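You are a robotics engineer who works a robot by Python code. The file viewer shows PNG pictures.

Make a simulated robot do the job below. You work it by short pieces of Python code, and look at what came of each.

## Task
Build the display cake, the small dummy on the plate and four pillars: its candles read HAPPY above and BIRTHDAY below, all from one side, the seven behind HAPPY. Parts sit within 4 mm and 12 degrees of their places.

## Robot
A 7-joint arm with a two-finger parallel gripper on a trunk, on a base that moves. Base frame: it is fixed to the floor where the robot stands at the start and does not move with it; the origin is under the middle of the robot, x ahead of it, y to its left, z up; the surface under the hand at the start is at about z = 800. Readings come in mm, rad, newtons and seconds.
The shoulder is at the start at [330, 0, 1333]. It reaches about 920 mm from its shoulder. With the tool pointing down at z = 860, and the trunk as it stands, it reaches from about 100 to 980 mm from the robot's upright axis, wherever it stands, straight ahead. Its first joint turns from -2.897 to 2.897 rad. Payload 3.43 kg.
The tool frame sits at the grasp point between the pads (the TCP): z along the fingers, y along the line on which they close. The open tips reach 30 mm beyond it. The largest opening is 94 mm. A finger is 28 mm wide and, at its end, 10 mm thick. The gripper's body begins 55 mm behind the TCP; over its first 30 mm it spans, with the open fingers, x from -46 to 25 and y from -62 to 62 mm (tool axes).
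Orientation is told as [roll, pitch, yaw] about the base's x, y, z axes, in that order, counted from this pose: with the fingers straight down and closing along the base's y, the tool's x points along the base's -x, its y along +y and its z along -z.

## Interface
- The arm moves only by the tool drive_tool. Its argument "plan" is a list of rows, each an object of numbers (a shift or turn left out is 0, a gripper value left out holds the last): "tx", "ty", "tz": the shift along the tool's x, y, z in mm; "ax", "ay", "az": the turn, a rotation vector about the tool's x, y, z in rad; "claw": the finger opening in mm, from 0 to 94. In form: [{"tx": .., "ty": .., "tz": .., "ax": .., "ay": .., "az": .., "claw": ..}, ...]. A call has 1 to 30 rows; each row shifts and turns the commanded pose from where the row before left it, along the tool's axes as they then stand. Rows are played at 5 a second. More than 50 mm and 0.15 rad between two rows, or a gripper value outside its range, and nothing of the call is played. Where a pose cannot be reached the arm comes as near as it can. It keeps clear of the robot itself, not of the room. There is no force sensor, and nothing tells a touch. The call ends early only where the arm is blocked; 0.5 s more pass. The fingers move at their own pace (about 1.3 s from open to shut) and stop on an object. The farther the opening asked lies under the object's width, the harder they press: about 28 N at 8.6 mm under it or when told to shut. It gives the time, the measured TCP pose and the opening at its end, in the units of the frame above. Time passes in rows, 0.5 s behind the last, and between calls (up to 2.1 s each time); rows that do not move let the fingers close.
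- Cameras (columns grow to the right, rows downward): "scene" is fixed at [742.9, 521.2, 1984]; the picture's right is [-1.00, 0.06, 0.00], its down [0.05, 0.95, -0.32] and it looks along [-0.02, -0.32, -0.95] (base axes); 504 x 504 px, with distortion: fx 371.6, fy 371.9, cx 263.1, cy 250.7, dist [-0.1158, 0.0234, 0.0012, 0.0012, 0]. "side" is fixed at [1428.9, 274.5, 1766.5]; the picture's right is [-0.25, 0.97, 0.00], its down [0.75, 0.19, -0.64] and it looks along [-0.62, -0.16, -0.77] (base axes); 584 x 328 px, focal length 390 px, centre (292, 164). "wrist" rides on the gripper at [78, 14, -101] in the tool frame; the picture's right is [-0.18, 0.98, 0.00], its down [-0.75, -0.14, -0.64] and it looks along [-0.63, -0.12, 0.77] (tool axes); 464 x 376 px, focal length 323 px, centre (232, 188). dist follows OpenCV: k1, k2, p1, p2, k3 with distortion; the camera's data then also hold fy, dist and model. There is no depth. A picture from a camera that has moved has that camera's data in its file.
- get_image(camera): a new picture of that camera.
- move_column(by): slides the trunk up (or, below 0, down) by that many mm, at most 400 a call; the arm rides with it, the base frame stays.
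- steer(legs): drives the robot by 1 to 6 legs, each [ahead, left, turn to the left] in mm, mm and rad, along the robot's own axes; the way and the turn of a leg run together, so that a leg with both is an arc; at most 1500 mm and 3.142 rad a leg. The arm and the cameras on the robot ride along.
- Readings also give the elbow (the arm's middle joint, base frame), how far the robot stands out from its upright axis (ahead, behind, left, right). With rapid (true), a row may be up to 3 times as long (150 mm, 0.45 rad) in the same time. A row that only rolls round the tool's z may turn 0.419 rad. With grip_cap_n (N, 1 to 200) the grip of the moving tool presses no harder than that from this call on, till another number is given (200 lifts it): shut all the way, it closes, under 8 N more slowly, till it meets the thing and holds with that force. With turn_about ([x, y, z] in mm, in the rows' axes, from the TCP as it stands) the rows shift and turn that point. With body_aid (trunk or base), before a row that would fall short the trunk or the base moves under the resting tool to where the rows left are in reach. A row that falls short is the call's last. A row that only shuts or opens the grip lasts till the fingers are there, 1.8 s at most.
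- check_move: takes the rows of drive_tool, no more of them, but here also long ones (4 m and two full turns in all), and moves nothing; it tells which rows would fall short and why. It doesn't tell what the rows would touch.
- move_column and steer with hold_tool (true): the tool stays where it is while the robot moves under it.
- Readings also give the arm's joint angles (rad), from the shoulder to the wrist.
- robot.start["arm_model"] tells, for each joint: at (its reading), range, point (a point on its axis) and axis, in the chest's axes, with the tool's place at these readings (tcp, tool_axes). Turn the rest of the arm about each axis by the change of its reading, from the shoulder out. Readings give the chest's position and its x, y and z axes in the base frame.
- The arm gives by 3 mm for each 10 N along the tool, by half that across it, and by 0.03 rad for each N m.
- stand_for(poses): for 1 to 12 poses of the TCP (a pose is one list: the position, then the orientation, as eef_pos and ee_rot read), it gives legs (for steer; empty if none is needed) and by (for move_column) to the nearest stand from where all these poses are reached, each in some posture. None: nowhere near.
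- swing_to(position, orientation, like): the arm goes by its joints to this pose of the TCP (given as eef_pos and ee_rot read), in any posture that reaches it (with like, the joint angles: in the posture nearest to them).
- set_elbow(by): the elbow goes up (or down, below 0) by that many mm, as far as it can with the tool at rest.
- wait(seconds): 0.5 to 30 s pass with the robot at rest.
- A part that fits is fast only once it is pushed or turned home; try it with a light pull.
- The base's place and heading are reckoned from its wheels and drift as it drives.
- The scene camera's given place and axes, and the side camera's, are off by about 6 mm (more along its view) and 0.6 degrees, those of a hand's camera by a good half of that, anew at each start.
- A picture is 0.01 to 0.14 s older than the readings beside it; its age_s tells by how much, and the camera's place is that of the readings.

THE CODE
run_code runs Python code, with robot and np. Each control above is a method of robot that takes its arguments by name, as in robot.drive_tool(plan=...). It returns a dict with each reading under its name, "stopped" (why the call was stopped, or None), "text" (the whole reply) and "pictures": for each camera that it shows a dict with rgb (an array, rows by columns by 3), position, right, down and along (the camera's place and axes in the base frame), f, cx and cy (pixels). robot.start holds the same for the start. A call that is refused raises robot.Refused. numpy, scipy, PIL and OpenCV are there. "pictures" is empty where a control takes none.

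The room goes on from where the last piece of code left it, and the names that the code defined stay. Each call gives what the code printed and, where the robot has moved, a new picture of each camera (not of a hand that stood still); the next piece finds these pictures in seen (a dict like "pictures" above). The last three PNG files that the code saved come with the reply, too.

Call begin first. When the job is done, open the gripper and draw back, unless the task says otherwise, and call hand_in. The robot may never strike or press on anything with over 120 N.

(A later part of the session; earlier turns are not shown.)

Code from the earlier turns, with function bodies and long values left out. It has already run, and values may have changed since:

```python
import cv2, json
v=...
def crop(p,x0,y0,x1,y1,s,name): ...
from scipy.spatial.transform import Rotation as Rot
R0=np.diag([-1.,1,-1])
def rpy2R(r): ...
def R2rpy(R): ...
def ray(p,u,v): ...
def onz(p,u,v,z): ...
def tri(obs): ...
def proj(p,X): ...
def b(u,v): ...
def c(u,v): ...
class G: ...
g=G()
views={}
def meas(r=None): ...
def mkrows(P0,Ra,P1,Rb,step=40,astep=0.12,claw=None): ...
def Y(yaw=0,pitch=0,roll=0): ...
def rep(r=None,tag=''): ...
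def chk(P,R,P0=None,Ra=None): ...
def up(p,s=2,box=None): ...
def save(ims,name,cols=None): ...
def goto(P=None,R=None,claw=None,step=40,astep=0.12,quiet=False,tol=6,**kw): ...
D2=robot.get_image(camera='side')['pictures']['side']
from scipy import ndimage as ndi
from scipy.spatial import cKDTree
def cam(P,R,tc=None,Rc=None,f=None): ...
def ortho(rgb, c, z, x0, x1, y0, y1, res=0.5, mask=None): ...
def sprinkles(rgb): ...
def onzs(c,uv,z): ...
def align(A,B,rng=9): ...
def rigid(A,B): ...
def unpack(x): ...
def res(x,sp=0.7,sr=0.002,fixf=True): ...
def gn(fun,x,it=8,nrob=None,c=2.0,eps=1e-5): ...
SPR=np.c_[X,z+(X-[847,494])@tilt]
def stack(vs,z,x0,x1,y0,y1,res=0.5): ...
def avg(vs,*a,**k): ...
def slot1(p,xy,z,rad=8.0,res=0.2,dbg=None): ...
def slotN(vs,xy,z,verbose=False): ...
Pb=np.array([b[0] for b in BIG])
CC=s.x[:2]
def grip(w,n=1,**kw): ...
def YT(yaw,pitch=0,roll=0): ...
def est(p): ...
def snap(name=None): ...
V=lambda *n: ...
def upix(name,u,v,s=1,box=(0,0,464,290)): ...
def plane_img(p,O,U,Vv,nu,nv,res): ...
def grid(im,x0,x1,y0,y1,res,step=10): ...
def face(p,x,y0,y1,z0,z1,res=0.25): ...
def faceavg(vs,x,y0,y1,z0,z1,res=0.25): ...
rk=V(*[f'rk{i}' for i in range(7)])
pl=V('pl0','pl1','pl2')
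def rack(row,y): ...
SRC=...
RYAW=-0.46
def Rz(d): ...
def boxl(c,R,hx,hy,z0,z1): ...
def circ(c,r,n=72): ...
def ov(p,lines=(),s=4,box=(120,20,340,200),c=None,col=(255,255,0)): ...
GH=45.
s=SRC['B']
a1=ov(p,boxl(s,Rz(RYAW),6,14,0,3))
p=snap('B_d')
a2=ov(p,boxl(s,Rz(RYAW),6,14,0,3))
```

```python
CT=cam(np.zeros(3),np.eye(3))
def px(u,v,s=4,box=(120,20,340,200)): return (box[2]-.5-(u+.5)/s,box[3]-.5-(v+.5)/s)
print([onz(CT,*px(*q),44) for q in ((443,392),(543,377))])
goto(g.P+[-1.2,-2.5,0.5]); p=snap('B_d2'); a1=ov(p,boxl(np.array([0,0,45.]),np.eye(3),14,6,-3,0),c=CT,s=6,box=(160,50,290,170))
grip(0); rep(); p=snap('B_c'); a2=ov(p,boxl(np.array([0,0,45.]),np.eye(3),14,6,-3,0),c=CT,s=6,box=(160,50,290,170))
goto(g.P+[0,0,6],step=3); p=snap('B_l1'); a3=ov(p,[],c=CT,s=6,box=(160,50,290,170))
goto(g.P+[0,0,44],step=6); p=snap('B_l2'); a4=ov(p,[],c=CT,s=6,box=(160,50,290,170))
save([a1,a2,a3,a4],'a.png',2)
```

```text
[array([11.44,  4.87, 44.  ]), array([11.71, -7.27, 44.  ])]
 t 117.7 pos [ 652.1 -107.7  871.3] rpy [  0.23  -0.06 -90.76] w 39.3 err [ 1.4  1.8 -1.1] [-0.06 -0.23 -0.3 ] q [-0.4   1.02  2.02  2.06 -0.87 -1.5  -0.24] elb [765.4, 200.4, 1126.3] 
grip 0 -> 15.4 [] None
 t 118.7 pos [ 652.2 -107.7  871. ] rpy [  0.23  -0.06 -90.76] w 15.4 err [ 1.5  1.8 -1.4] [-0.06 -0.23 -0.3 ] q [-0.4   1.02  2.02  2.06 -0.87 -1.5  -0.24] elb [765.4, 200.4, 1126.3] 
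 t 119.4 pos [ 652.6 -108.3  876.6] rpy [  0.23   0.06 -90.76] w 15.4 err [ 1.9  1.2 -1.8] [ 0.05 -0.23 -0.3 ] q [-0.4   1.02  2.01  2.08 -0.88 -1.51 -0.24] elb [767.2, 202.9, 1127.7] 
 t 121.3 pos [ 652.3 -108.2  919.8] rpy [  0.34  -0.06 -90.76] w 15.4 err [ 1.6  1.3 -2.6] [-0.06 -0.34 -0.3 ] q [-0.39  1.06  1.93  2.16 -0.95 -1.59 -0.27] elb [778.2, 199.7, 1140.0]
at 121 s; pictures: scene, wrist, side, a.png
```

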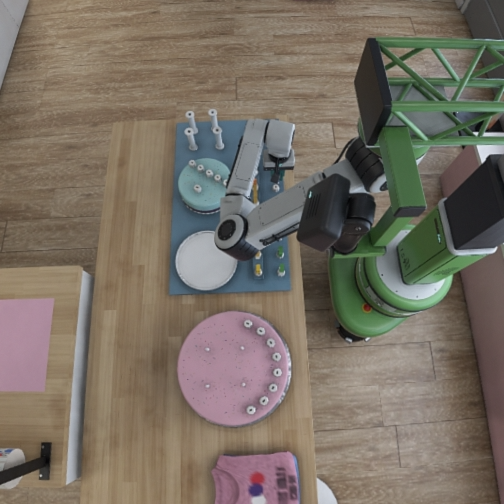

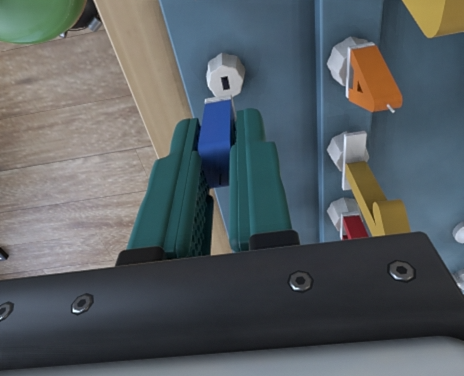

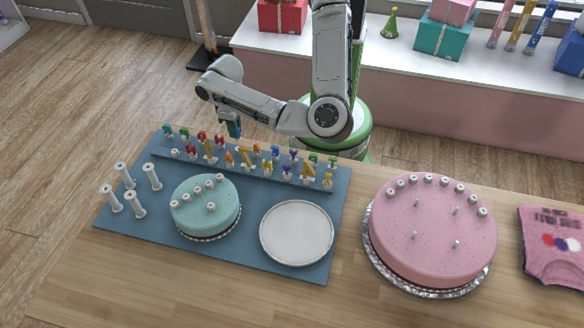

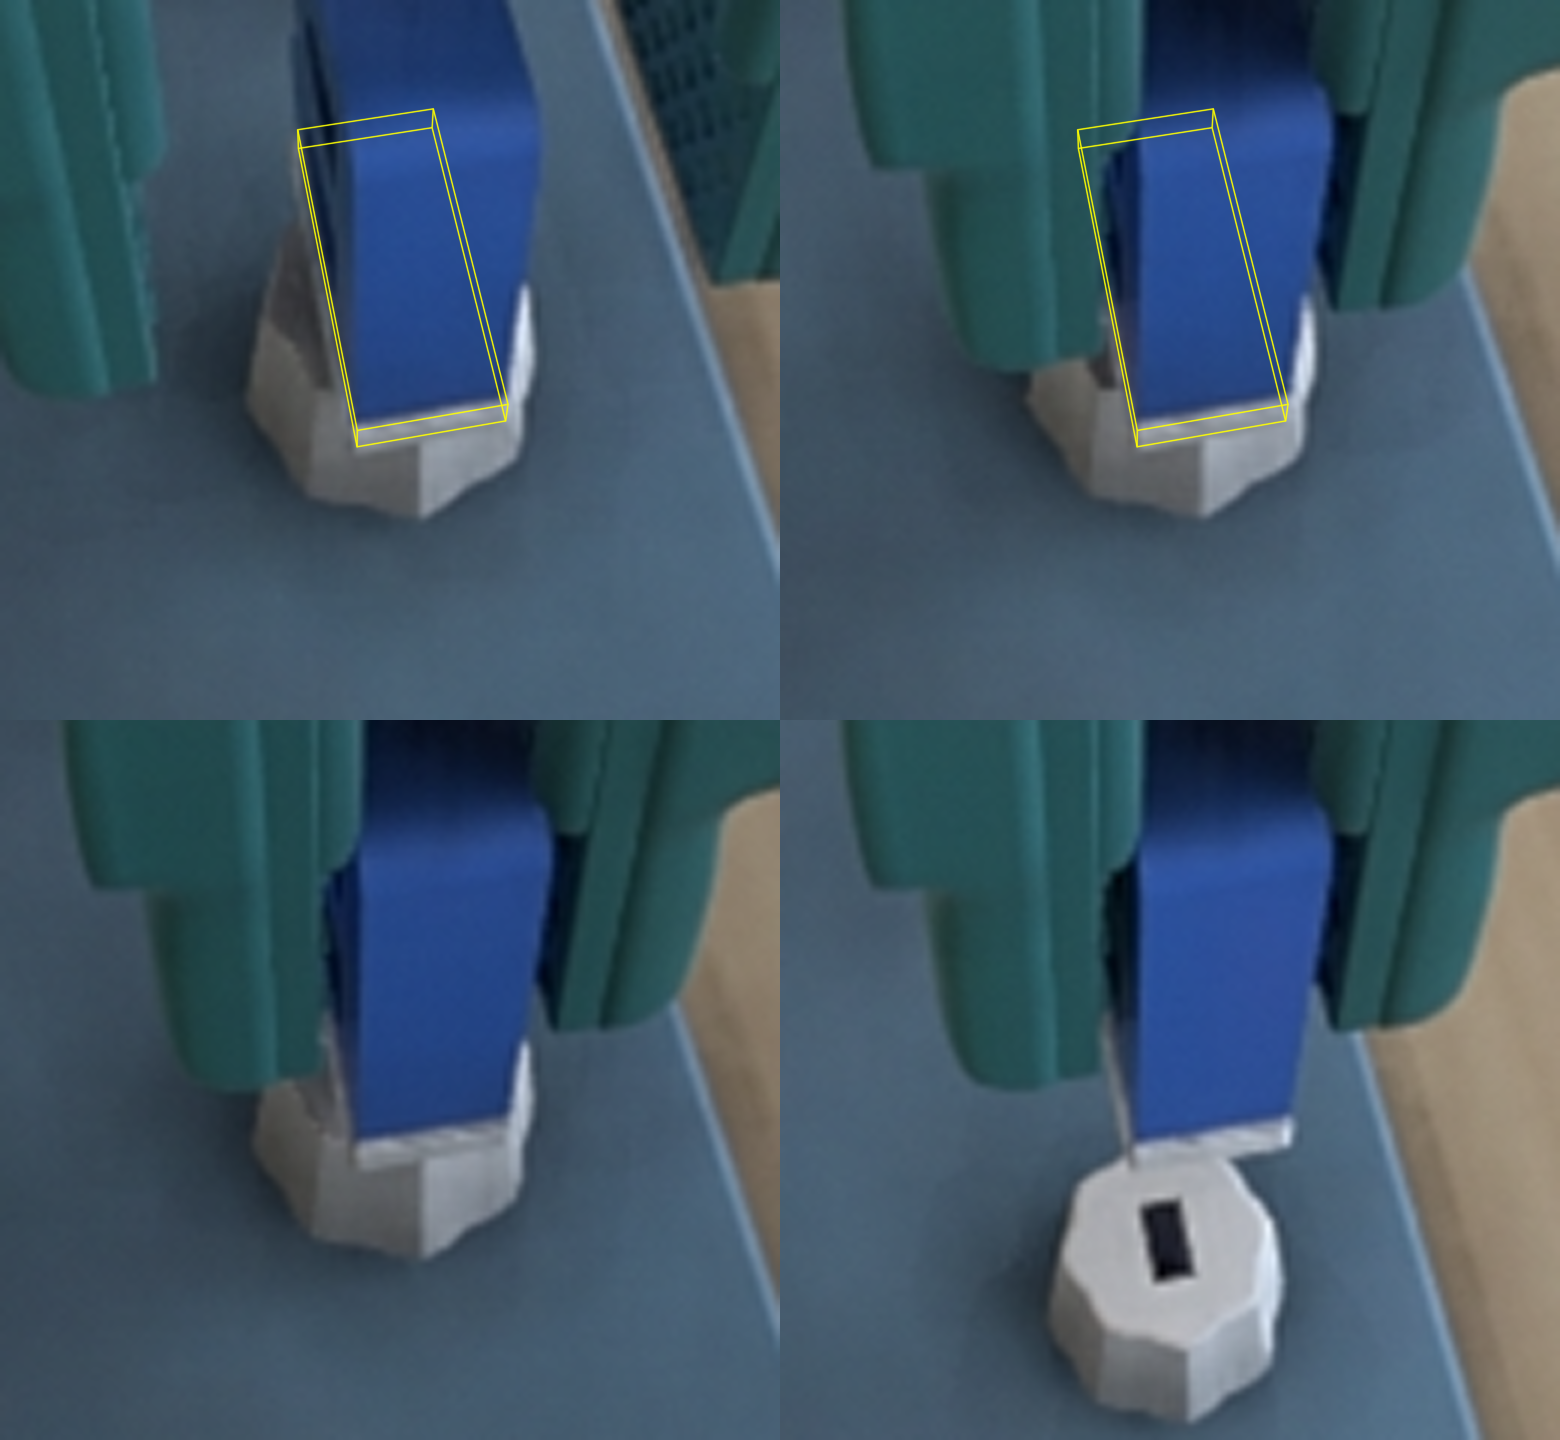

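```python
bodym=np.ones((376,464),np.uint8); cv2.fillPoly(bodym,[np.array([(0,268),(430,226),(464,226),(464,376),(0,376)])],0)
def tealmask(rgb):
    f=cv2.GaussianBlur(rgb,(0,0),1.2).astype(np.float32)
    return (f[...,0]<0.66*f[...,1])&(np.abs(f[...,2]-f[...,1])<0.22*f[...,1])
def sample(p,c,Xw):
    uv=proj(c,Xw.reshape(-1,3)).astype(np.float32)
    f=p['rgb'].astype(np.float32)
    return np.stack([ndi.map_coordinates(f[...,k],[uv[:,1],uv[:,0]],order=1,mode='nearest') for k in range(3)],-1).reshape(*Xw.shape[:-1],3)
def inhand(p,zb,hx=14.):
    xs=np.arange(hx-5,hx+5,0.05); out=[]
    for y in (-4,-2,0,2,4):
        Xw=np.stack(np.broadcast_arrays(xs[:,None],y+np.linspace(-1,1,5)[None],zb),-1)
        I=sample(p,CT,Xw).mean(1).min(1); d=ndi.gaussian_filter1d(I,4,order=1)
        k=np.argmin(d); k0=np.argmax(d[:k]); out.append((xs[k],xs[k0]))
    out=np.array(out); xe=np.median(out[:,0])
    ys=np.arange(-9,9,0.05); Xw=np.stack(np.broadcast_arrays(xe,ys[:,None],zb-np.linspace(1,2.2,4)[None]),-1)
    I=sample(p,CT,Xw).mean(1).min(1); d=ndi.gaussian_filter1d(I,4,order=1)
    y0=ys[np.argmax(d[:140])]; y1=ys[220+np.argmin(d[220:])]
    return np.array([xe-hx,(y0+y1)/2,zb]),out.T,y1-y0
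def blobs(p,scale):
    rgb=p['rgb'];f=rgb.astype(np.float32); k=int(11*scale)|1; med=cv2.medianBlur(rgb,k).astype(np.float32)
    if g.surf=='pink': ok=(med[...,0]>med[...,1]*1.1)&(med[...,2]>med[...,1]*1.03)&(med[...,0]>70)&(med[...,0]<med[...,1]*1.7)
    else: ok=(med[...,1]>med[...,0]*1.12)&(med[...,0]>med[...,1]*0.66)&(np.abs(med[...,2]-med[...,1])<0.15*med[...,1])&(med[...,1]>90)
    ok=cv2.erode((ok&(bodym>0)).astype(np.uint8),np.ones((7,7),np.uint8))>0
    d=cv2.GaussianBlur(np.abs((f-med)@np.array([.3,.5,.2])),(0,0),0.6)
    lab,n=ndi.label(d>7); out=[]
    for i,s in enumerate(ndi.find_objects(lab)):
        m=lab[s]==i+1
        if m.sum()<4 or m.sum()>45*scale**2 or not ok[s][m].all() or d[s][m].max()<12: continue
        w=(d[s]-6)*m; yy,xx=np.mgrid[s]; out.append([(w*xx).sum()/w.sum(),(w*yy).sum()/w.sum()])
    return np.array(out).reshape(-1,2)
g.surf='pink'; g.map=SPR
def locate(p,rng=5,verbose=True):
    MAP=g.map; z=MAP[:,2].mean()
    P0,Ra=p['Pe'],p['Re']; c=cam(P0,Ra)
    uv=blobs(p,max(1,230/(c['position'][2]-z)))
    Wp=onzs(c,uv,z); sh,n=align(Wp,MAP,rng)
    x=np.r_[sh,0,0,0,0]
    for thr in (1.5,1.0,0.6):
        c=cam(P0+x[:3],Rot.from_rotvec(x[3:]).as_matrix()@Ra)
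        d,k=cKDTree(MAP[:,:2]).query(onzs(c,uv,z)[:,:2]); ok=d<thr
        def fun(x):
            c=cam(P0+x[:3],Rot.from_rotvec(x[3:]).as_matrix()@Ra)
            return np.r_[(proj(c,MAP[k[ok]])-uv[ok]).ravel()/0.2,x[:3]/1.5,x[3:]/0.002]
        x,r,sd=gn(fun,x,4,2*ok.sum(),1.0)
    p['Pl']=P0+x[:3]; p['Rl']=Rot.from_rotvec(x[3:]).as_matrix()@Ra; p['c']=cam(p['Pl'],p['Rl']); p['n']=ok.sum()
    if verbose: print('  loc n',ok.sum(),'/',len(uv),'P',p['Pl'],'true-cmd',p['Pl']-p['Pc'],'drot',np.degrees(Rot.from_matrix(p['Rl']@p['Rc'].T).as_rotvec()),'sd',sd[:3],'px',round(np.median(np.abs(r[:-6]))*.2,2))
    return p['Pl'],p['Rl']
p=views['B_l2']; p['gm']=bodym
print('src slot',slot1(p,SRC['B'][:2],826.9),SRC['B'])
pt=dict(p); pt['c']=cam(np.zeros(3),R0); sl=slot1(pt,[0,0],-93.2); print('slot in tool (x flipped)',sl)
goto([652,-107,1000],quiet=True)
goto([700,300,1030],quiet=True); p=snap('B_air'); print(inhand(p,44.2))
a1=ov(p,[],s=6,box=(160,50,290,170))
BY=np.degrees(np.arctan2(CC[1]-Pb[:,1],CC[0]-Pb[:,0]))
t=Pb[0]; goto(t+[0,0,44.2+50],Y(-90+BY[0])); p=snap('B_t'); locate(p); print(inhand(p,44.2))
a2=ov(p,boxl(t,Rz(BY[0]),2.1,4.1,0,0)[:1],s=6,box=(160,30,290,150))
save([a1,a2],'a.png')
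D2=robot.get_image(camera='side')['pictures']['side']; u,v=proj(D2,g.P)[0].astype(int); crop(D2,u-30,v-20,u+30,v+40,12,'b.png')
```

```text
src slot {'xy': array([ 651.81, -108.28]), 'ang': np.float64(-0.4777771365299657), 'size': array([8.1 , 4.22]), 'A': np.float64(34.28)} [ 651.9 -107.   826.9]
slot in tool (x flipped) {'xy': array([-1.32,  0.21]), 'ang': np.float64(89.34900406807034), 'size': array([8.04, 4.13]), 'A': np.float64(33.32000000000001)}
(array([ 0.95,  0.35, 44.2 ]), array([[14.95, 14.95, 14.9 , 14.95, 14.95],
       [12.45, 12.45, 12.5 , 12.65, 12.5 ]]), np.float64(12.800000000000182))
EXTRA ['out of reach, approached as far as the arm can: row 9 (row 9: joint 7 at its end (1 is at the shoulder); short by 7.0 mm and 0.017 rad)']
 t 127.2 pos [ 765.5  576.5 1009.6] rpy [  -0.06    0.17 -150.29] w 15.4 err [ -6.34 -38.91   0.83] [ 0.13 -0.13  8.23] q [-1.69  1.49  1.81  1.3  -1.56 -1.31  3.01] elb [460.3, 483.8, 1297.9] 
time_s: 127.2
eef_pos: [765.5, 576.5, 1009.6]
ee_rot: [-0.001, 0.003, -2.623]
width: 15.4
joint angles: [-1.693, 1.492, 1.815, 1.299, -1.559, -1.312, 3.007]
elbow: [460.3, 483.8, 1297.9]
out of reach, approached as far as the arm can: row 9 (row 9: joint 7 at its end (1 is at the shoulder); short by 7.0 mm and 0.017 rad)
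joints allow a turn about the tool's z of: [0.0, -5.934]
trunk travel left (down, up): [-529.0, 81.0]
robot x, y, heading: [144.6, 108.9, 0.001]
stands out: [726.0, 450.0, 574.0, 347.0]
chest position: [470.8, 110.0, 1337.3]
chest axes: [[1.0, 0.001, -0.0001], [-0.001, 1.0, -0.0002], [0.0001, 0.0002, 1.0]]
Traceback (most recent call last):
  File "code26", line 57, in <module>
    t=Pb[0]; goto(t+[0,0,44.2+50],Y(-90+BY[0])); p=snap('B_t'); locate(p); print(inhand(p,44.2))
             ~~~~^^^^^^^^^^^^^^^^^^^^^^^^^^^^^^
  File "code7", line 16, in goto
    print(r['text']); raise RuntimeError('short')
                      ^^^^^^^^^^^^^^^^^^^^^^^^^^^
RuntimeError: short
at 127 s; pictures: scene, wrist, side
```

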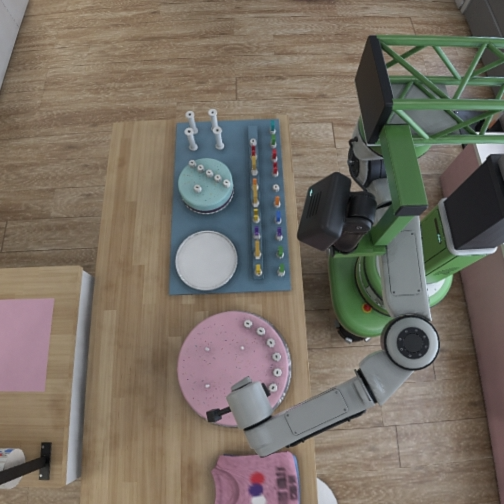

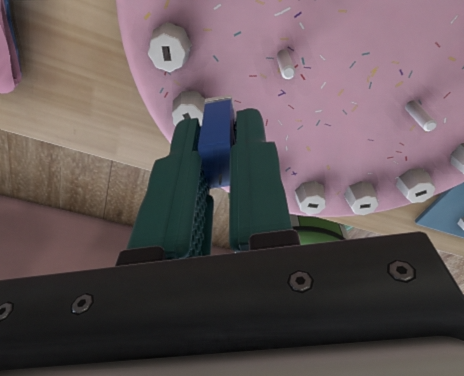

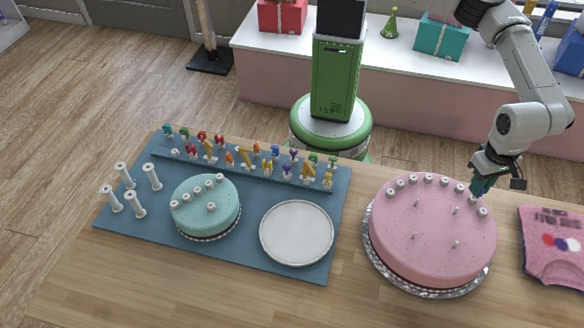

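```python
r=robot.steer(legs=[[0,150,0]],hold_tool=True); g.last=r; print(r['text'])
g.P,g.R=meas()
chk(t+[0,0,94],Y(-90+BY[0]))
```

```text
time_s: 130.9
eef_pos: [766.2, 575.9, 1010.2]
ee_rot: [-0.001, 0.003, -2.623]
width: 15.4
joint angles: [-1.714, 1.522, 1.855, 1.782, -1.457, -1.302, 2.531]
elbow: [455.0, 631.5, 1307.5]
trunk travel left (down, up): [-531.0, 79.0]
robot x, y, heading: [139.2, 261.5, -0.004]
stands out: [725.0, 450.0, 454.0, 347.0]
chest position: [470.8, 260.0, 1334.9]
chest axes: [[1.0, 0.0004, -0.0001], [-0.0004, 1.0, -0.0002], [0.0001, 0.0002, 1.0]]
every row is in reach
at 131 s; pictures: scene, wrist, side
```

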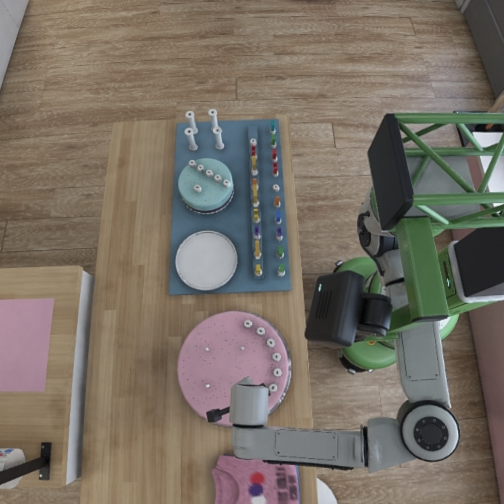

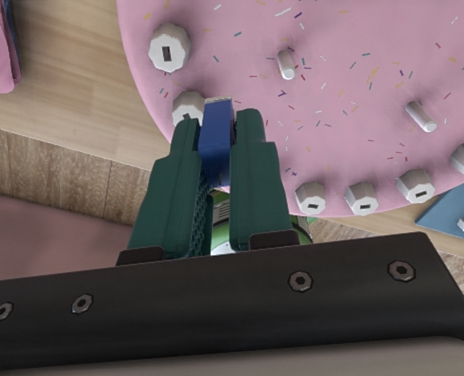

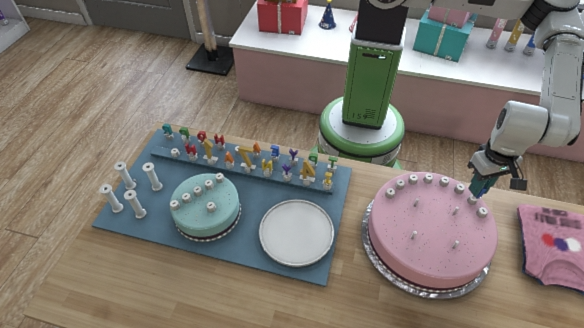

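```python
goto(t+[0,0,44.2+50],Y(-90+BY[0])); p=snap('B_t'); locate(p); print(inhand(p,44.2))
a2=ov(p,boxl(t,Rz(BY[0]),2.1,4.1,0,0)[:1],s=6,box=(160,30,290,150))
save([a1,a2],'a.png')
D2=robot.get_image(camera='side')['pictures']['side']; u,v=proj(D2,g.P)[0].astype(int); crop(D2,u-30,v-20,u+30,v+40,12,'b.png')
```

```text
t 131.7 pos [ 771.1  615.3 1009. ] rpy [  -0.06   -0.17 -158.48] w 15.4 err [-0.74 -0.11  0.23] [-0.01  0.18  0.04] q [-1.71  1.51  1.84  1.66 -1.49 -1.3   2.81] elb [456.2, 629.8, 1304.8] 
  loc n 35 / 43 P [ 771.19  615.9  1008.63] true-cmd [-0.65  0.5  -0.14] drot [-0.06  0.03 -0.01] sd [0.15 0.12 0.21] px 0.05
(array([ 1.9 ,  1.63, 44.2 ]), array([[15.55, 14.1 , 16.  , 15.9 , 16.95],
       [12.4 , 12.5 , 12.5 , 12.45, 12.5 ]]), np.float64(8.050000000000114))
at 132 s; pictures: scene, wrist, side, a.png, b.png
```

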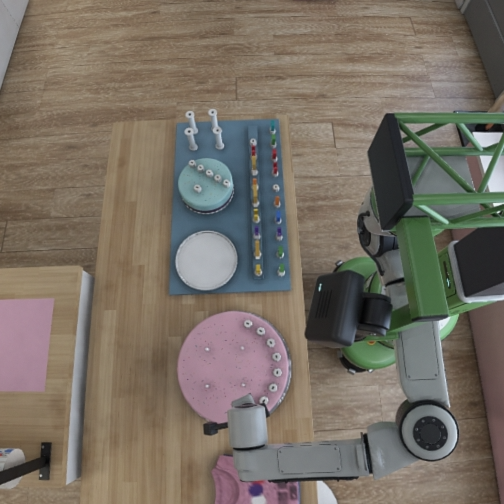

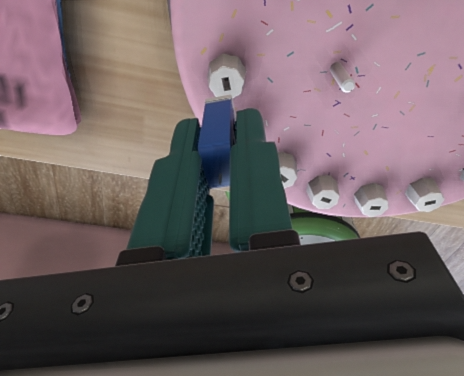

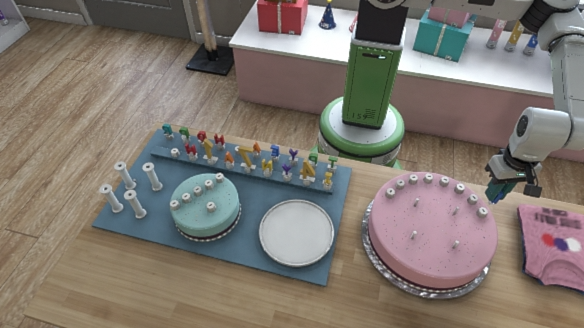

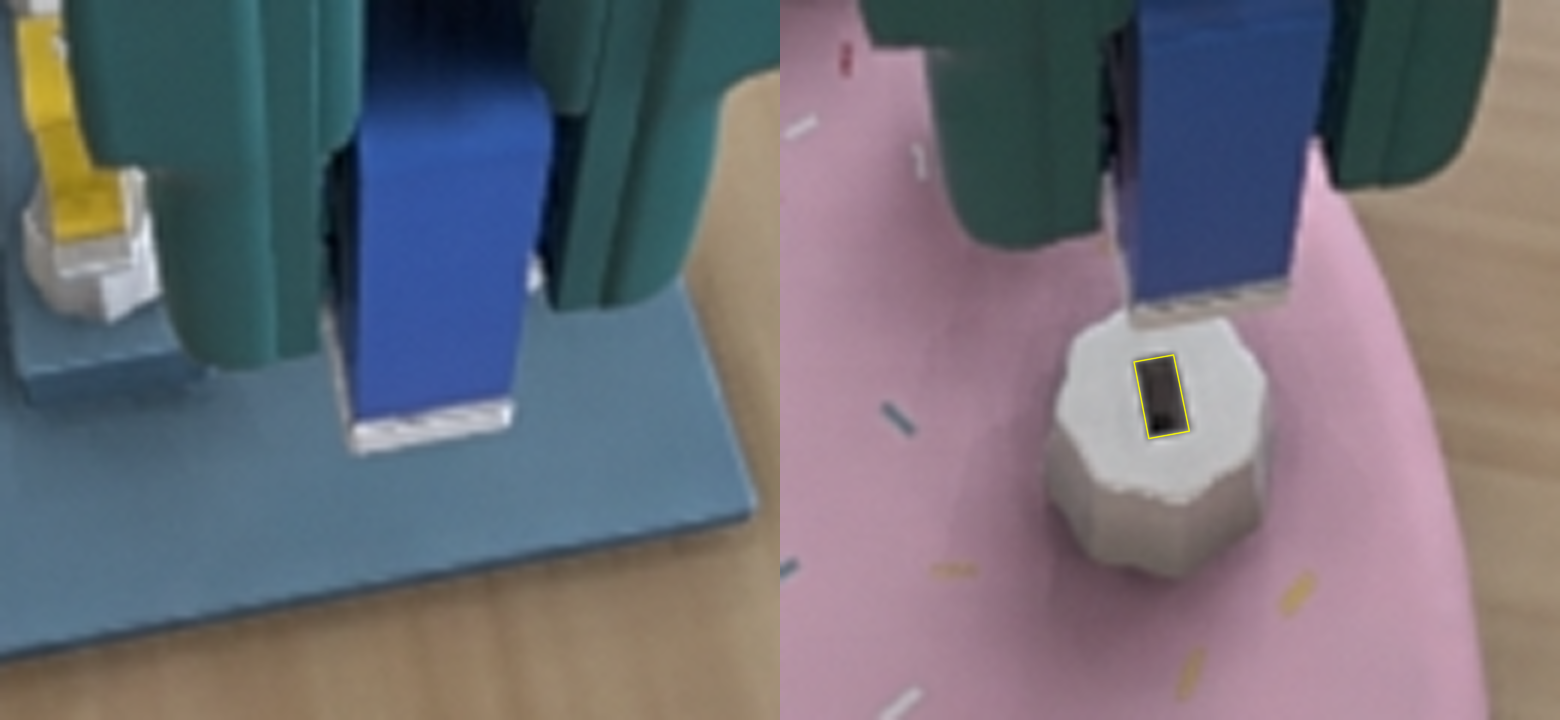

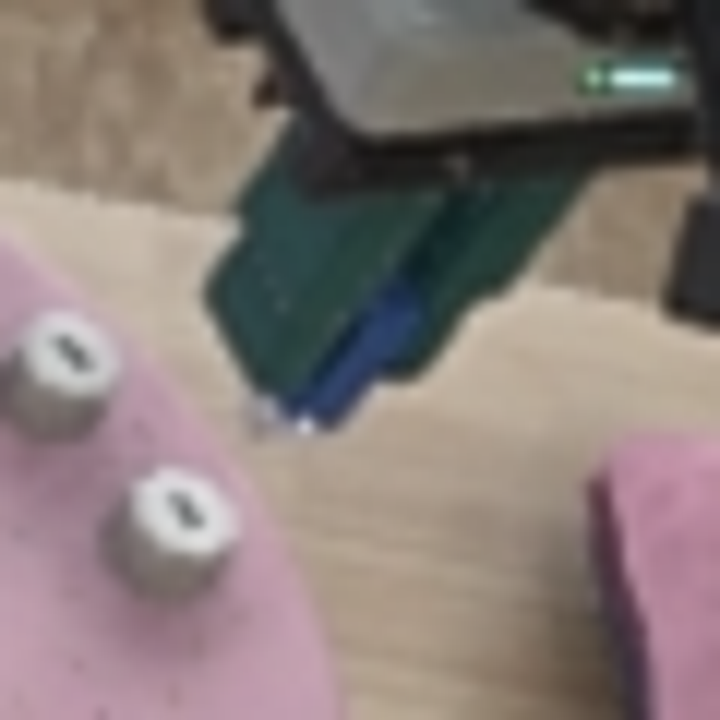

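```python
def herr(p,t,Rd,off):
    Pl,Rl=p['Pl'],p['Rl']; b=Pl+Rl@off
    return b-t, Rot.from_matrix(Rl@Rd.T).as_rotvec()
def servo_to(t,Rd,off,h,n=3,tol=0.25,name=None,step=10):
    for i in range(n):
        p=g.p; e,er=herr(p,t,Rd,off); e=e-[0,0,h]
        if i>0 and np.abs(e[:2]).max()<tol and abs(e[2])<0.8: break
        Rn=Rot.from_rotvec(-er).as_matrix()@g.R if np.linalg.norm(er)>0.002 else g.R
        goto(g.P-e+(g.R-Rn)@off,Rn,quiet=True,step=step); g.p=snap(name); locate(g.p,verbose=False)
        e,er=herr(g.p,t,Rd,off); print('  h',h,'base-t (tool axes)',Rd.T@e*[1,1,-1],'rot',np.degrees(er),'n',g.p['n'],'true-cmd',g.p['Pl']-g.P)
def step_down(t,Rd,off,dz,lat=0.0,name=None):
    e,er=herr(g.p,t,Rd,off)
    goto(g.P+np.r_[-lat*e[:2],-dz],quiet=True,step=1.5); g.p=snap(name); locate(g.p,verbose=False)
    e,er=herr(g.p,t,Rd,off); print('  dn base-t (tool axes)',Rd.T@e*[1,1,-1],'rot',np.degrees(er),'n',g.p['n'],'true-cmd',g.p['Pl']-g.P,'w',g.last['width'])
    return e
g.p=p; off=np.array([0.8,0.3,44.2]); Rd=Y(-90+BY[0])
servo_to(t,Rd,off,22)
ims=[ov(g.p,s=4,box=(160,50,290,170))]
for k in range(3):
    step_down(t,Rd,off,3,0.5); ims.append(ov(g.p,s=4,box=(160,50,290,170)))
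save(ims,'a.png')
```

```text
h 22 base-t (tool axes) [-0.55 -0.15 22.63] rot [-0.05  0.03  0.09] n 35 true-cmd [-1.21  0.43  0.49]
  h 22 base-t (tool axes) [ 0.05 -0.4  21.44] rot [-0.04  0.06  0.1 ] n 33 true-cmd [-1.29  0.81 -0.07]
  h 22 base-t (tool axes) [-0.13  0.36 22.5 ] rot [-0.03  0.06  0.07] n 34 true-cmd [-1.23  0.44  0.43]
  dn base-t (tool axes) [ 0.31 -0.07 19.63] rot [-0.04  0.07  0.06] n 34 true-cmd [-0.97  0.82  0.56] w 15.4
  dn base-t (tool axes) [-0.53  0.05 16.4 ] rot [-0.04  0.05  0.06] n 35 true-cmd [-1.59  0.49  0.32] w 15.4
  dn base-t (tool axes) [ 0.08 -0.06 13.11] rot [-0.03  0.06  0.08] n 34 true-cmd [-1.29  0.69  0.03] w 15.4
at 138 s; pictures: scene, wrist, side
```

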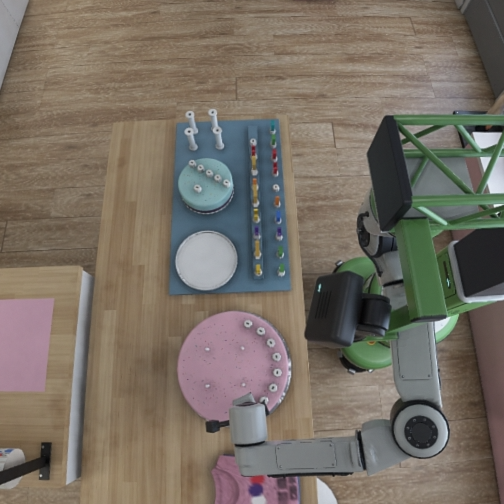

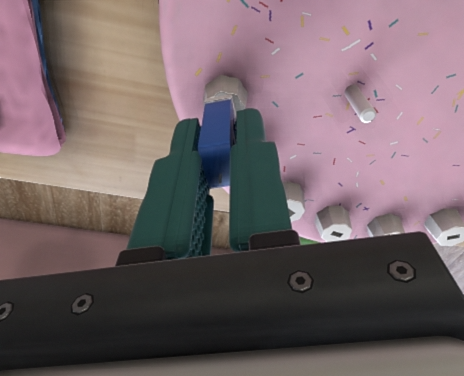

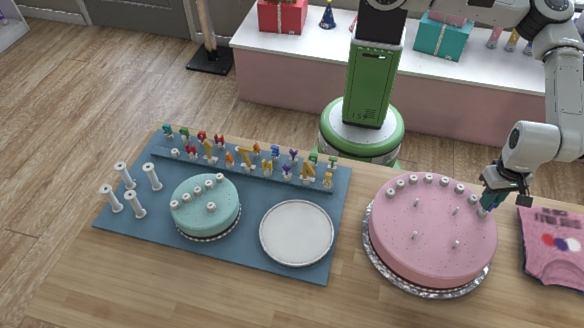

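```python
g.k=0
def show(ims,cols=None):
    g.k+=1; save(ims,f'v{g.k}.png',cols)
ims=[ov(g.p,s=4,box=(170,70,270,170))]
z_ref=(g.p['Pl']-g.P)[2]
for k in range(5):
    e=step_down(t,Rd,off,2.5,0.3); ims.append(ov(g.p,s=4,box=(170,70,270,170)))
    if (g.p['Pl']-g.P)[2]-z_ref>1.5: print('lag');break
show(ims,3)
```

```text
dn base-t (tool axes) [-0.42 -0.4  11.14] rot [-0.1  -0.02  0.07] n 34 true-cmd [-1.93  0.9   0.57] w 15.4
  dn base-t (tool axes) [-0.33  0.15  8.52] rot [0.02 0.07 0.05] n 35 true-cmd [-1.73  0.4   0.45] w 15.4
  dn base-t (tool axes) [0.17 0.04 5.64] rot [-0.08  0.06  0.09] n 36 true-cmd [-1.38  0.68  0.06] w 15.4
  dn base-t (tool axes) [ 0.22 -0.21  3.57] rot [-0.03  0.1   0.09] n 33 true-cmd [-1.35  0.9   0.5 ] w 15.4
  dn base-t (tool axes) [ 0.23 -0.31  1.33] rot [-0.04  0.11  0.06] n 32 true-cmd [-1.33  1.09  0.76] w 15.4
at 142 s; pictures: scene, wrist, side, v1.png
```

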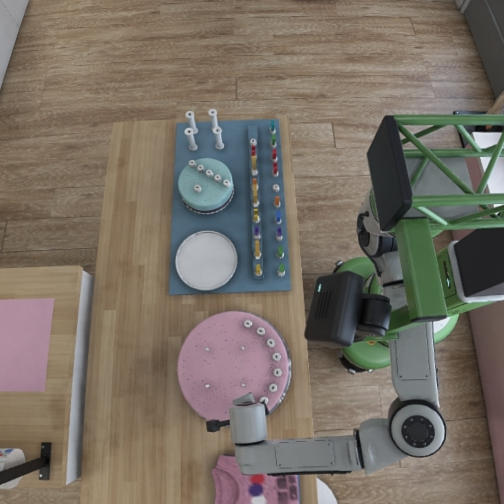

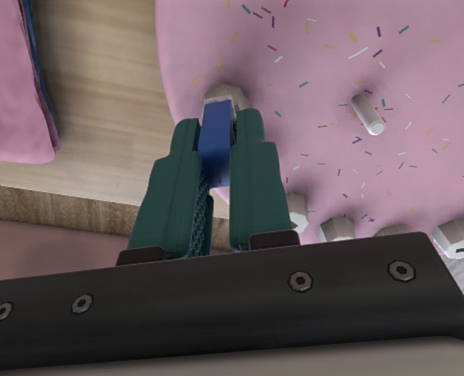

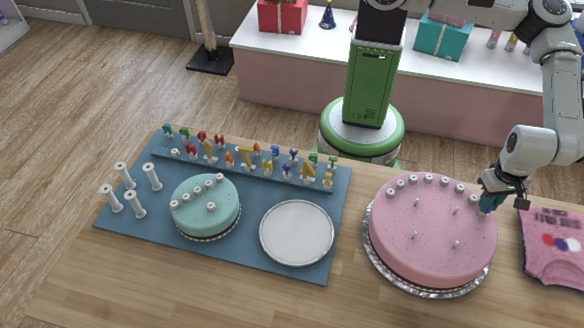

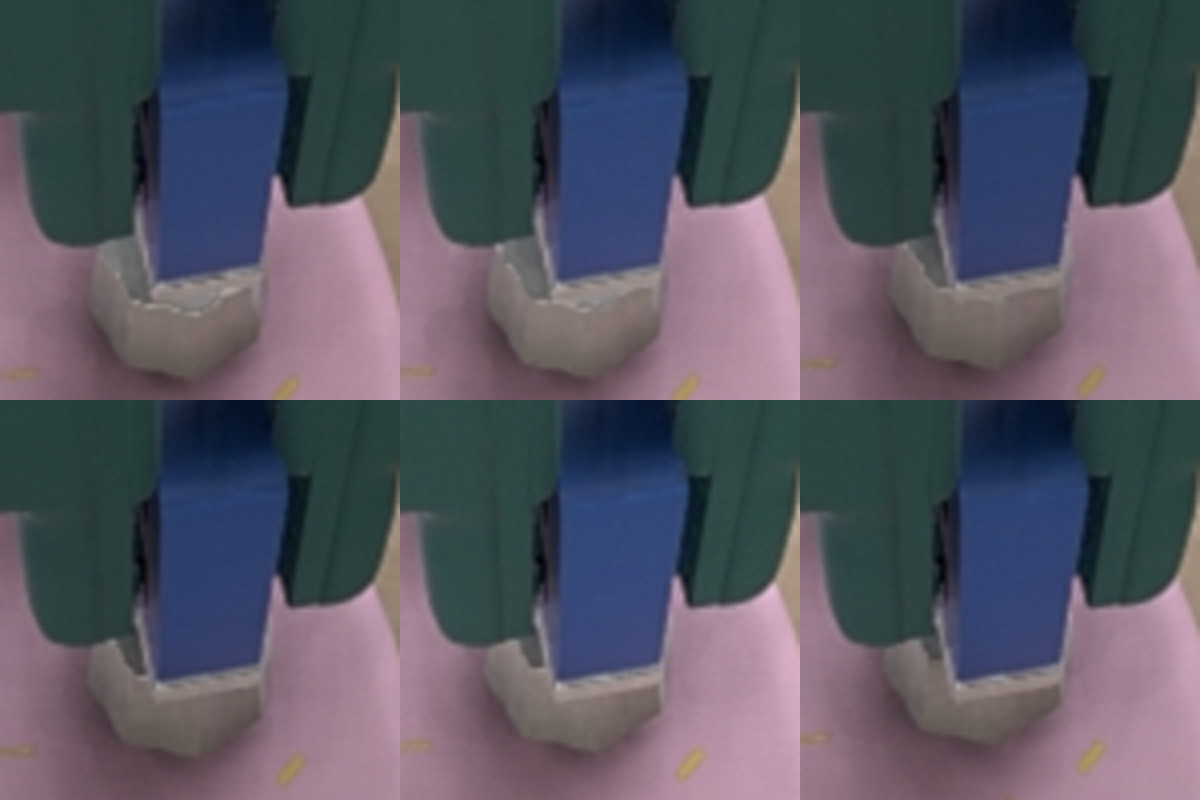

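```python
for k in range(3):
    e=step_down(t,Rd,off,1.5,0.3)
    if (g.p['Pl']-g.P)[2]-z_ref>2: print('lag');break
ims=[ov(g.p,s=4,box=(170,70,270,170))]
goto(g.P+[0,0,1.5],quiet=True)
grip(36); p=snap(); locate(p); ims.append(ov(p,boxl(t,Rz(BY[0]),6,14,0,3),s=4,box=(170,70,270,170)))
goto(g.P+[0,0,60],step=15); p=snap(); locate(p); ims.append(ov(p,boxl(t,Rz(BY[0]),6,14,0,43),s=4,box=(170,40,270,140)))
show(ims)
```

```text
dn base-t (tool axes) [ 0.27 -0.33  0.86] rot [-0.06  0.08  0.08] n 31 true-cmd [-1.3   1.25  1.78] w 15.4
  dn base-t (tool axes) [ 0.33 -0.28  0.61] rot [0.1  0.07 0.11] n 33 true-cmd [-1.19  1.23  3.04] w 15.4
lag
grip 36 -> 36.6 [] None
  loc n 27 / 38 P [771.45 614.81 958.02] true-cmd [-0.99  0.33  0.18] drot [0.09 0.08 0.17] sd [0.09 0.08 0.19] px 0.04
 t 145.2 pos [ 770.3  614.9 1019. ] rpy [  -0.17    0.06 -158.37] w 36.6 err [-2.14  0.43  1.15] [0.14 0.07 0.25] q [-1.72  1.54  1.83  1.67 -1.5  -1.31  2.79] elb [454.4, 630.6, 1309.6] 
  loc n 35 / 43 P [ 770.9   615.42 1018.96] true-cmd [-1.54  0.94  1.11] drot [0.12 0.07 0.2 ] sd [0.17 0.12 0.23] px 0.06
at 145 s; pictures: scene, wrist, side, v2.png
```

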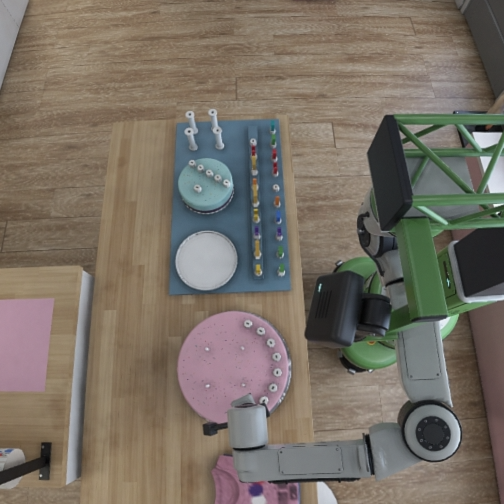

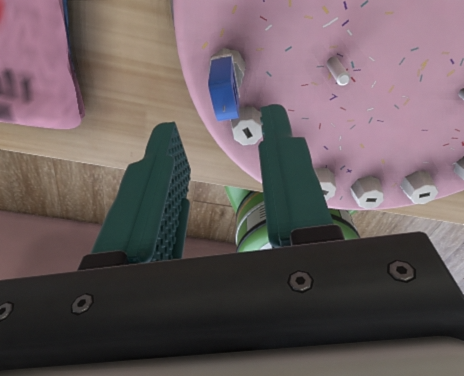

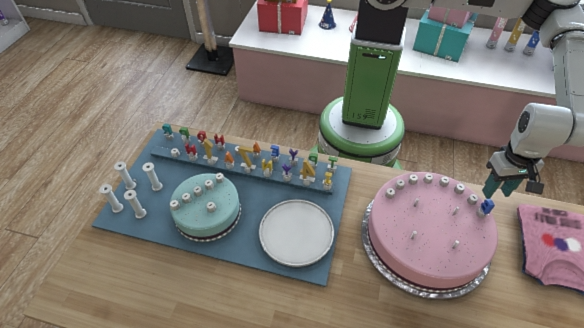

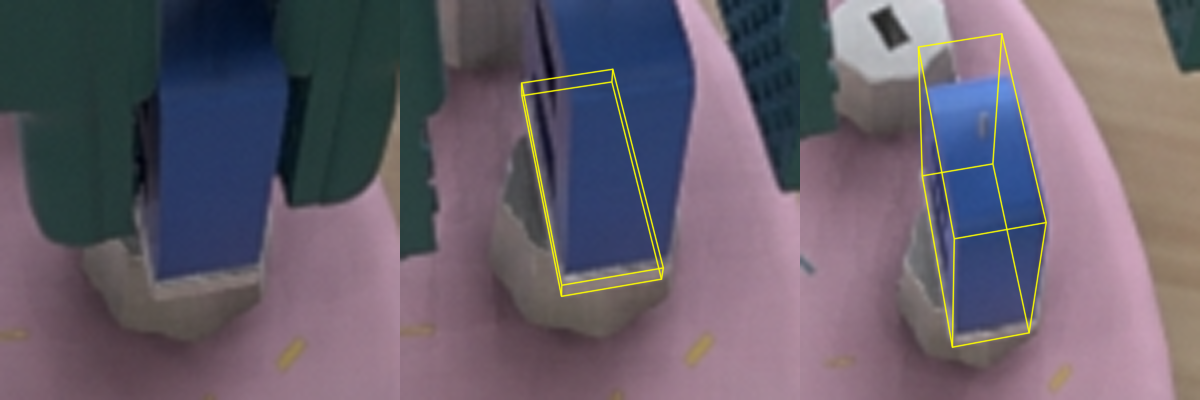

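```python
def whiteness(p,z,res=0.2):
    xs=np.arange(-4,26,res);ys=np.arange(-24,20,res)
    Xw=np.stack(np.broadcast_arrays(xs[:,None],ys[None],z),-1); I=sample(p,CT,Xw)
    sat=(I.max(-1)-I.min(-1))/np.maximum(I.max(-1),1)
    return np.clip((0.30-sat)/0.12,0,1).astype(np.float32)
REFH=whiteness(views['B_d2'],61.5)
def holder_off(p):
    Wm=whiteness(p,61.5); T=REFH[45:125,25:195]
    r=cv2.matchTemplate(Wm,T,cv2.TM_SQDIFF); i,j=np.unravel_index(r.argmin(),r.shape)
    return np.array([(i-45)*.2+0.4,(j-25)*.2+0.3]),r.min()/T.size
print(holder_off(views['B_d']),holder_off(views['B_c']))
g.bias=np.zeros(3)   # true minus commanded, near the rack
def approach(name,gh=GH,zsafe=1030,w=40):
    s=SRC[name]; Rg=Y(-90+RYAW); g.name=name
    if g.P[2]<zsafe-1: goto([g.P[0],g.P[1],zsafe],quiet=True)
    goto([s[0],s[1],zsafe],Rg,claw=w,quiet=True)
    goto(s+[0,0,gh+50]-g.bias,quiet=True); zs=[meas()[0][2]-g.P[2]]
    goto(s+[0,0,gh]-g.bias,step=15,quiet=True); zs.append(meas()[0][2]-g.P[2])
    for k in range(3):
        p=snap(name+'_d'); o,q=holder_off(p); dz=s[2]+gh-0.6-(g.P[2]+np.mean(zs)); print('  holder off',o,round(q,3),'dz',round(dz,2),'rpy',np.degrees(g.last['ee_rot']))
        if q>0.08: raise RuntimeError('holder not seen')
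        if np.abs(o).max()<0.7 and abs(dz)<1: break
        d=Rg@np.r_[o,0]+[0,0,dz]; g.bias-=d; goto(g.P+d,quiet=True); zs.append(meas()[0][2]-g.P[2])
    g.zs=zs
    return ov(p,boxl(np.array([0,0,gh]),np.eye(3),22 if name=='S7' else 14,6,-3,0),c=CT,s=3,box=(150,50,300,210))
def take(zsafe=1020,look=(705,230),hx=14.):
    s=SRC[g.name]; grip(0); g.zs.append(meas()[0][2]-g.P[2]); zb=g.P[2]+np.mean(g.zs)-s[2]+0.6
    a=ov(snap(g.name+'_c'),s=3,box=(150,50,300,210))
    goto(g.P+[0,0,21],step=4,quiet=True); goto([g.P[0],g.P[1],zsafe],quiet=True)
    goto([look[0],look[1],zsafe],quiet=True); p=snap(g.name+'_air'); o,raw,wd=inhand(p,zb,hx); o[0]-=0.2
    print('  inhand',o,'edges',raw[0],'width',round(wd,2),'grip',g.last['width']); g.off=o
    return [a,ov(p,boxl(o,np.eye(3),hx,6,-3,0),c=CT,s=3,box=(150,50,300,210))]
show([approach('I')])
```

```text
(array([-2. , -1.1]), np.float32(0.0019062859)) (array([0.4, 0.1]), np.float32(0.0016442373))
  holder off [-0.4  1.7] 0.002 dz -1.25 rpy [  0.06   0.11 -90.41]
  holder off [-0.2 -0.1] 0.003 dz 0.0 rpy [  0.     0.06 -90.24]
at 151 s; pictures: scene, wrist, side, v3.png
```

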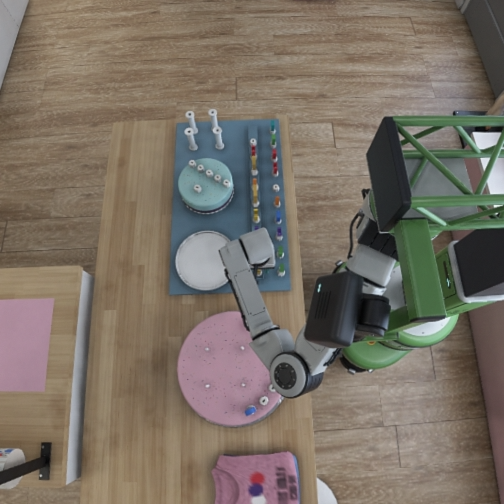

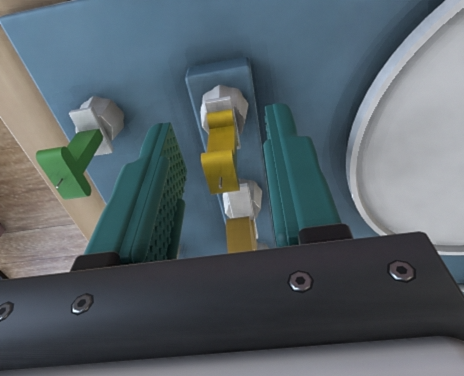

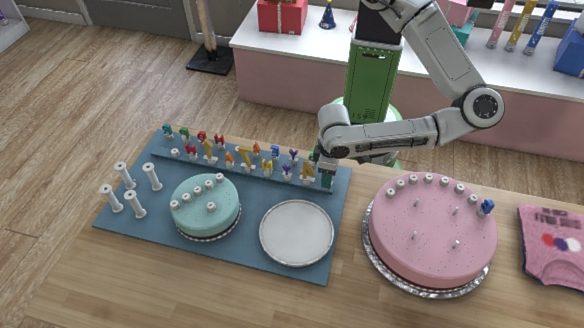

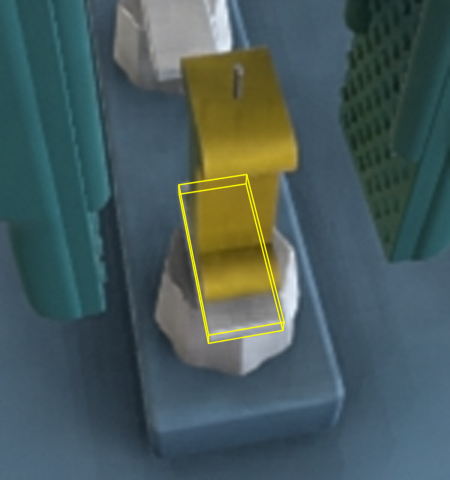

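```python
show(take()); rep()
```

```text
grip 0 -> 11.5 [] None
  inhand [-0.2   0.03 45.28] edges [13.95 14.   14.   13.95 14.  ] width 12.65 grip 11.5
 t 155.8 pos [ 705.4  229.6 1020.7] rpy [  0.    -0.11 -90.36] w 11.5 err [ 0.4 -0.4  0.7] [-0.11  0.    0.1 ] q [-1.11  1.24  1.78  2.44 -1.2  -1.69  0.24] elb [660.2, 558.4, 1202.5]
at 156 s; pictures: scene, wrist, side, v4.png
```

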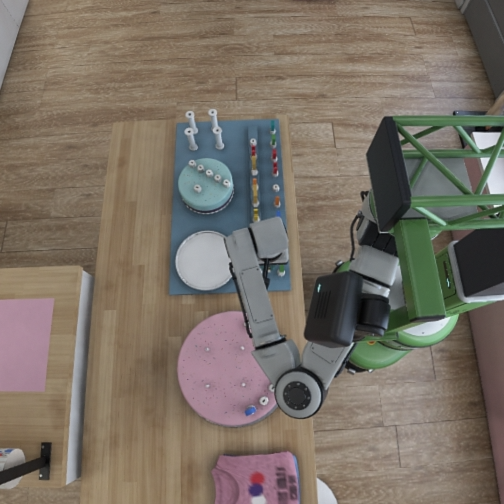

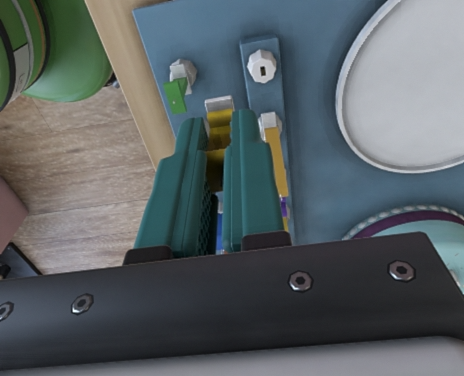

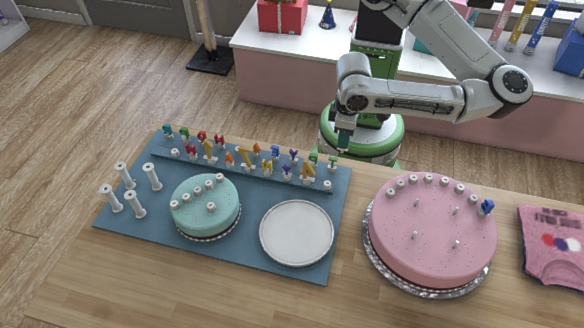

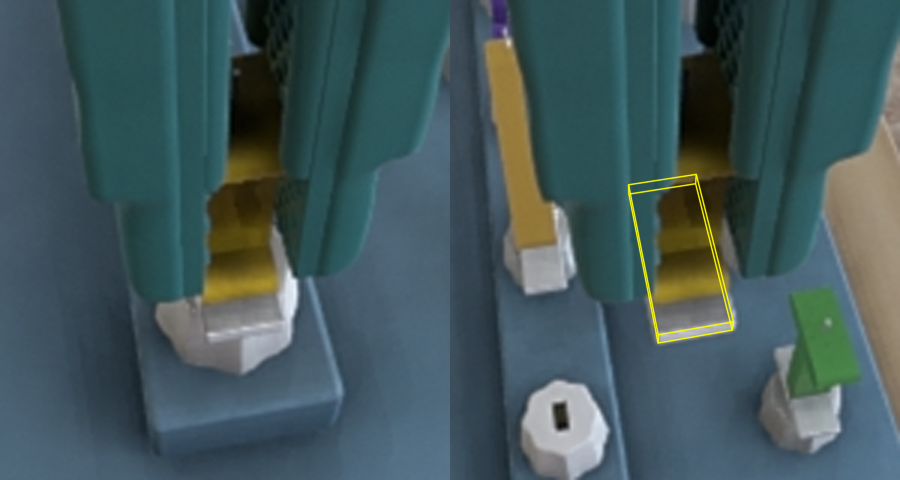

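```python
def place(t,yaw,zsafe=1045,hx=14,w=36,lift=60,hstart=50):
    off=g.off; Rd=Y(-90+yaw); g.t=t; g.Rd=Rd; g.yaw=yaw
    if g.P[2]<zsafe-1: goto([g.P[0],g.P[1],zsafe],quiet=True)
    goto([t[0],t[1],zsafe],Rd,quiet=True)
    goto(t+[0,0,off[2]+hstart],quiet=True); g.p=snap(); locate(g.p)
    ims=[ov(g.p,boxl(t,Rz(yaw),2.1,4.1,0,0)[:1],s=3,box=(160,50,290,170))]
    assert g.p['n']>=6
    e,er=herr(g.p,t,Rd,off); assert np.abs(e[:2]).max()<5
    servo_to(t,Rd,off,20,n=2,tol=0.35)
    ims+=insert(t,Rd,off); ims+=release(t,yaw,hx,w,lift)
    return ims
def insert(t,Rd,off):
    ims=[]; z_ref=[(g.p['Pl']-g.P)[2]]
    for k in range(14):
        e,_=herr(g.p,t,Rd,off); dz=3 if e[2]>5 else 1.5
        e=step_down(t,Rd,off,dz,0.5 if e[2]>14 else 0.3); lag=(g.p['Pl']-g.P)[2]-np.median(z_ref)
        if e[2]>3: 
            if lag>1.6:
                show([ov(g.p,s=5,box=(160,50,290,170))]); goto(g.P+[0,0,5],quiet=True); g.p=snap(); locate(g.p); raise RuntimeError('early contact')
            z_ref.append((g.p['Pl']-g.P)[2])
        elif lag>1.7: break
        if e[2]<-2.5: show([ov(g.p,s=5,box=(160,50,290,170))]); raise RuntimeError('no seat')
    print('  seated at',round(e[2],2),'lag',round(lag,2)); g.lag=lag
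    return [ov(g.p,s=3,box=(160,50,290,170))]
def release(t,yaw,hx=14,w=36,lift=60,H=43):
    goto(g.P+[0,0,max(0,g.lag-0.8)],quiet=True); grip(w)
    p=snap(); locate(p,verbose=False); a=ov(p,boxl(t,Rz(yaw),6,hx,0,3),s=3,box=(160,50,290,170))
    goto(g.P+[0,0,lift],step=15,quiet=True); p=snap(); locate(p,verbose=False); g.p=p
    return [a,ov(p,boxl(t,Rz(yaw),6,hx,0,H),s=3,box=(160,30,290,150))]
show(place(Pb[1],BY[1])); rep()
```

```text
loc n 34 / 39 P [ 733.73  593.08 1010.54] true-cmd [-1.08  0.06  0.61] drot [ 0.07 -0.14  0.3 ] sd [0.17 0.11 0.2 ] px 0.05
  h 20 base-t (tool axes) [ 0.69 -0.34 19.71] rot [-0.08 -0.04 -0.17] n 32 true-cmd [-0.81  0.83  0.33]
  h 20 base-t (tool axes) [-0.61 -0.42 19.8 ] rot [-0.07  0.35  0.28] n 32 true-cmd [-1.27  0.81  0.13]
  dn base-t (tool axes) [-0.29 -0.13 16.76] rot [-0.07  0.17  0.11] n 32 true-cmd [-1.34  0.75  0.09] w 11.5
  dn base-t (tool axes) [-0.29  0.21 13.49] rot [-0.09  0.19  0.09] n 33 true-cmd [-1.26  0.47 -0.18] w 11.5
  dn base-t (tool axes) [ 0.    0.13 11.12] rot [-0.09  0.17  0.1 ] n 34 true-cmd [-1.13  0.62  0.45] w 11.5
  dn base-t (tool axes) [-0.14 -0.29  8.13] rot [-0.1   0.18  0.1 ] n 33 true-cmd [-1.48  0.82  0.46] w 11.5
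  dn base-t (tool axes) [-0.3   0.25  5.2 ] rot [-0.09  0.17  0.11] n 34 true-cmd [-1.35  0.33  0.53] w 11.5
  dn base-t (tool axes) [0.09 0.15 2.34] rot [-0.09  0.16  0.12] n 33 true-cmd [-1.15  0.55  0.67] w 11.5
  dn base-t (tool axes) [-0.32 -0.29  0.96] rot [-0.12  0.14  0.09] n 33 true-cmd [-1.71  0.63  0.79] w 11.5
  dn base-t (tool axes) [-0.19 -0.28  0.88] rot [-0.09  0.19  0.11] n 32 true-cmd [-1.69  0.68  2.21] w 11.5
  seated at 0.88 lag 1.92
grip 36 -> 35.6 [] None
 t 170.5 pos [ 735.6  592.7 1019.9] rpy [  -0.06   -0.17 -139.11] w 35.6 err [-0.86  0.05  0.19] [-0.08 -0.01  0.1 ] q [-1.82  1.46  1.8   1.81 -1.41 -1.38  2.41] elb [412.5, 624.2, 1293.8]
at 170 s; pictures: scene, wrist, side, v5.png
```

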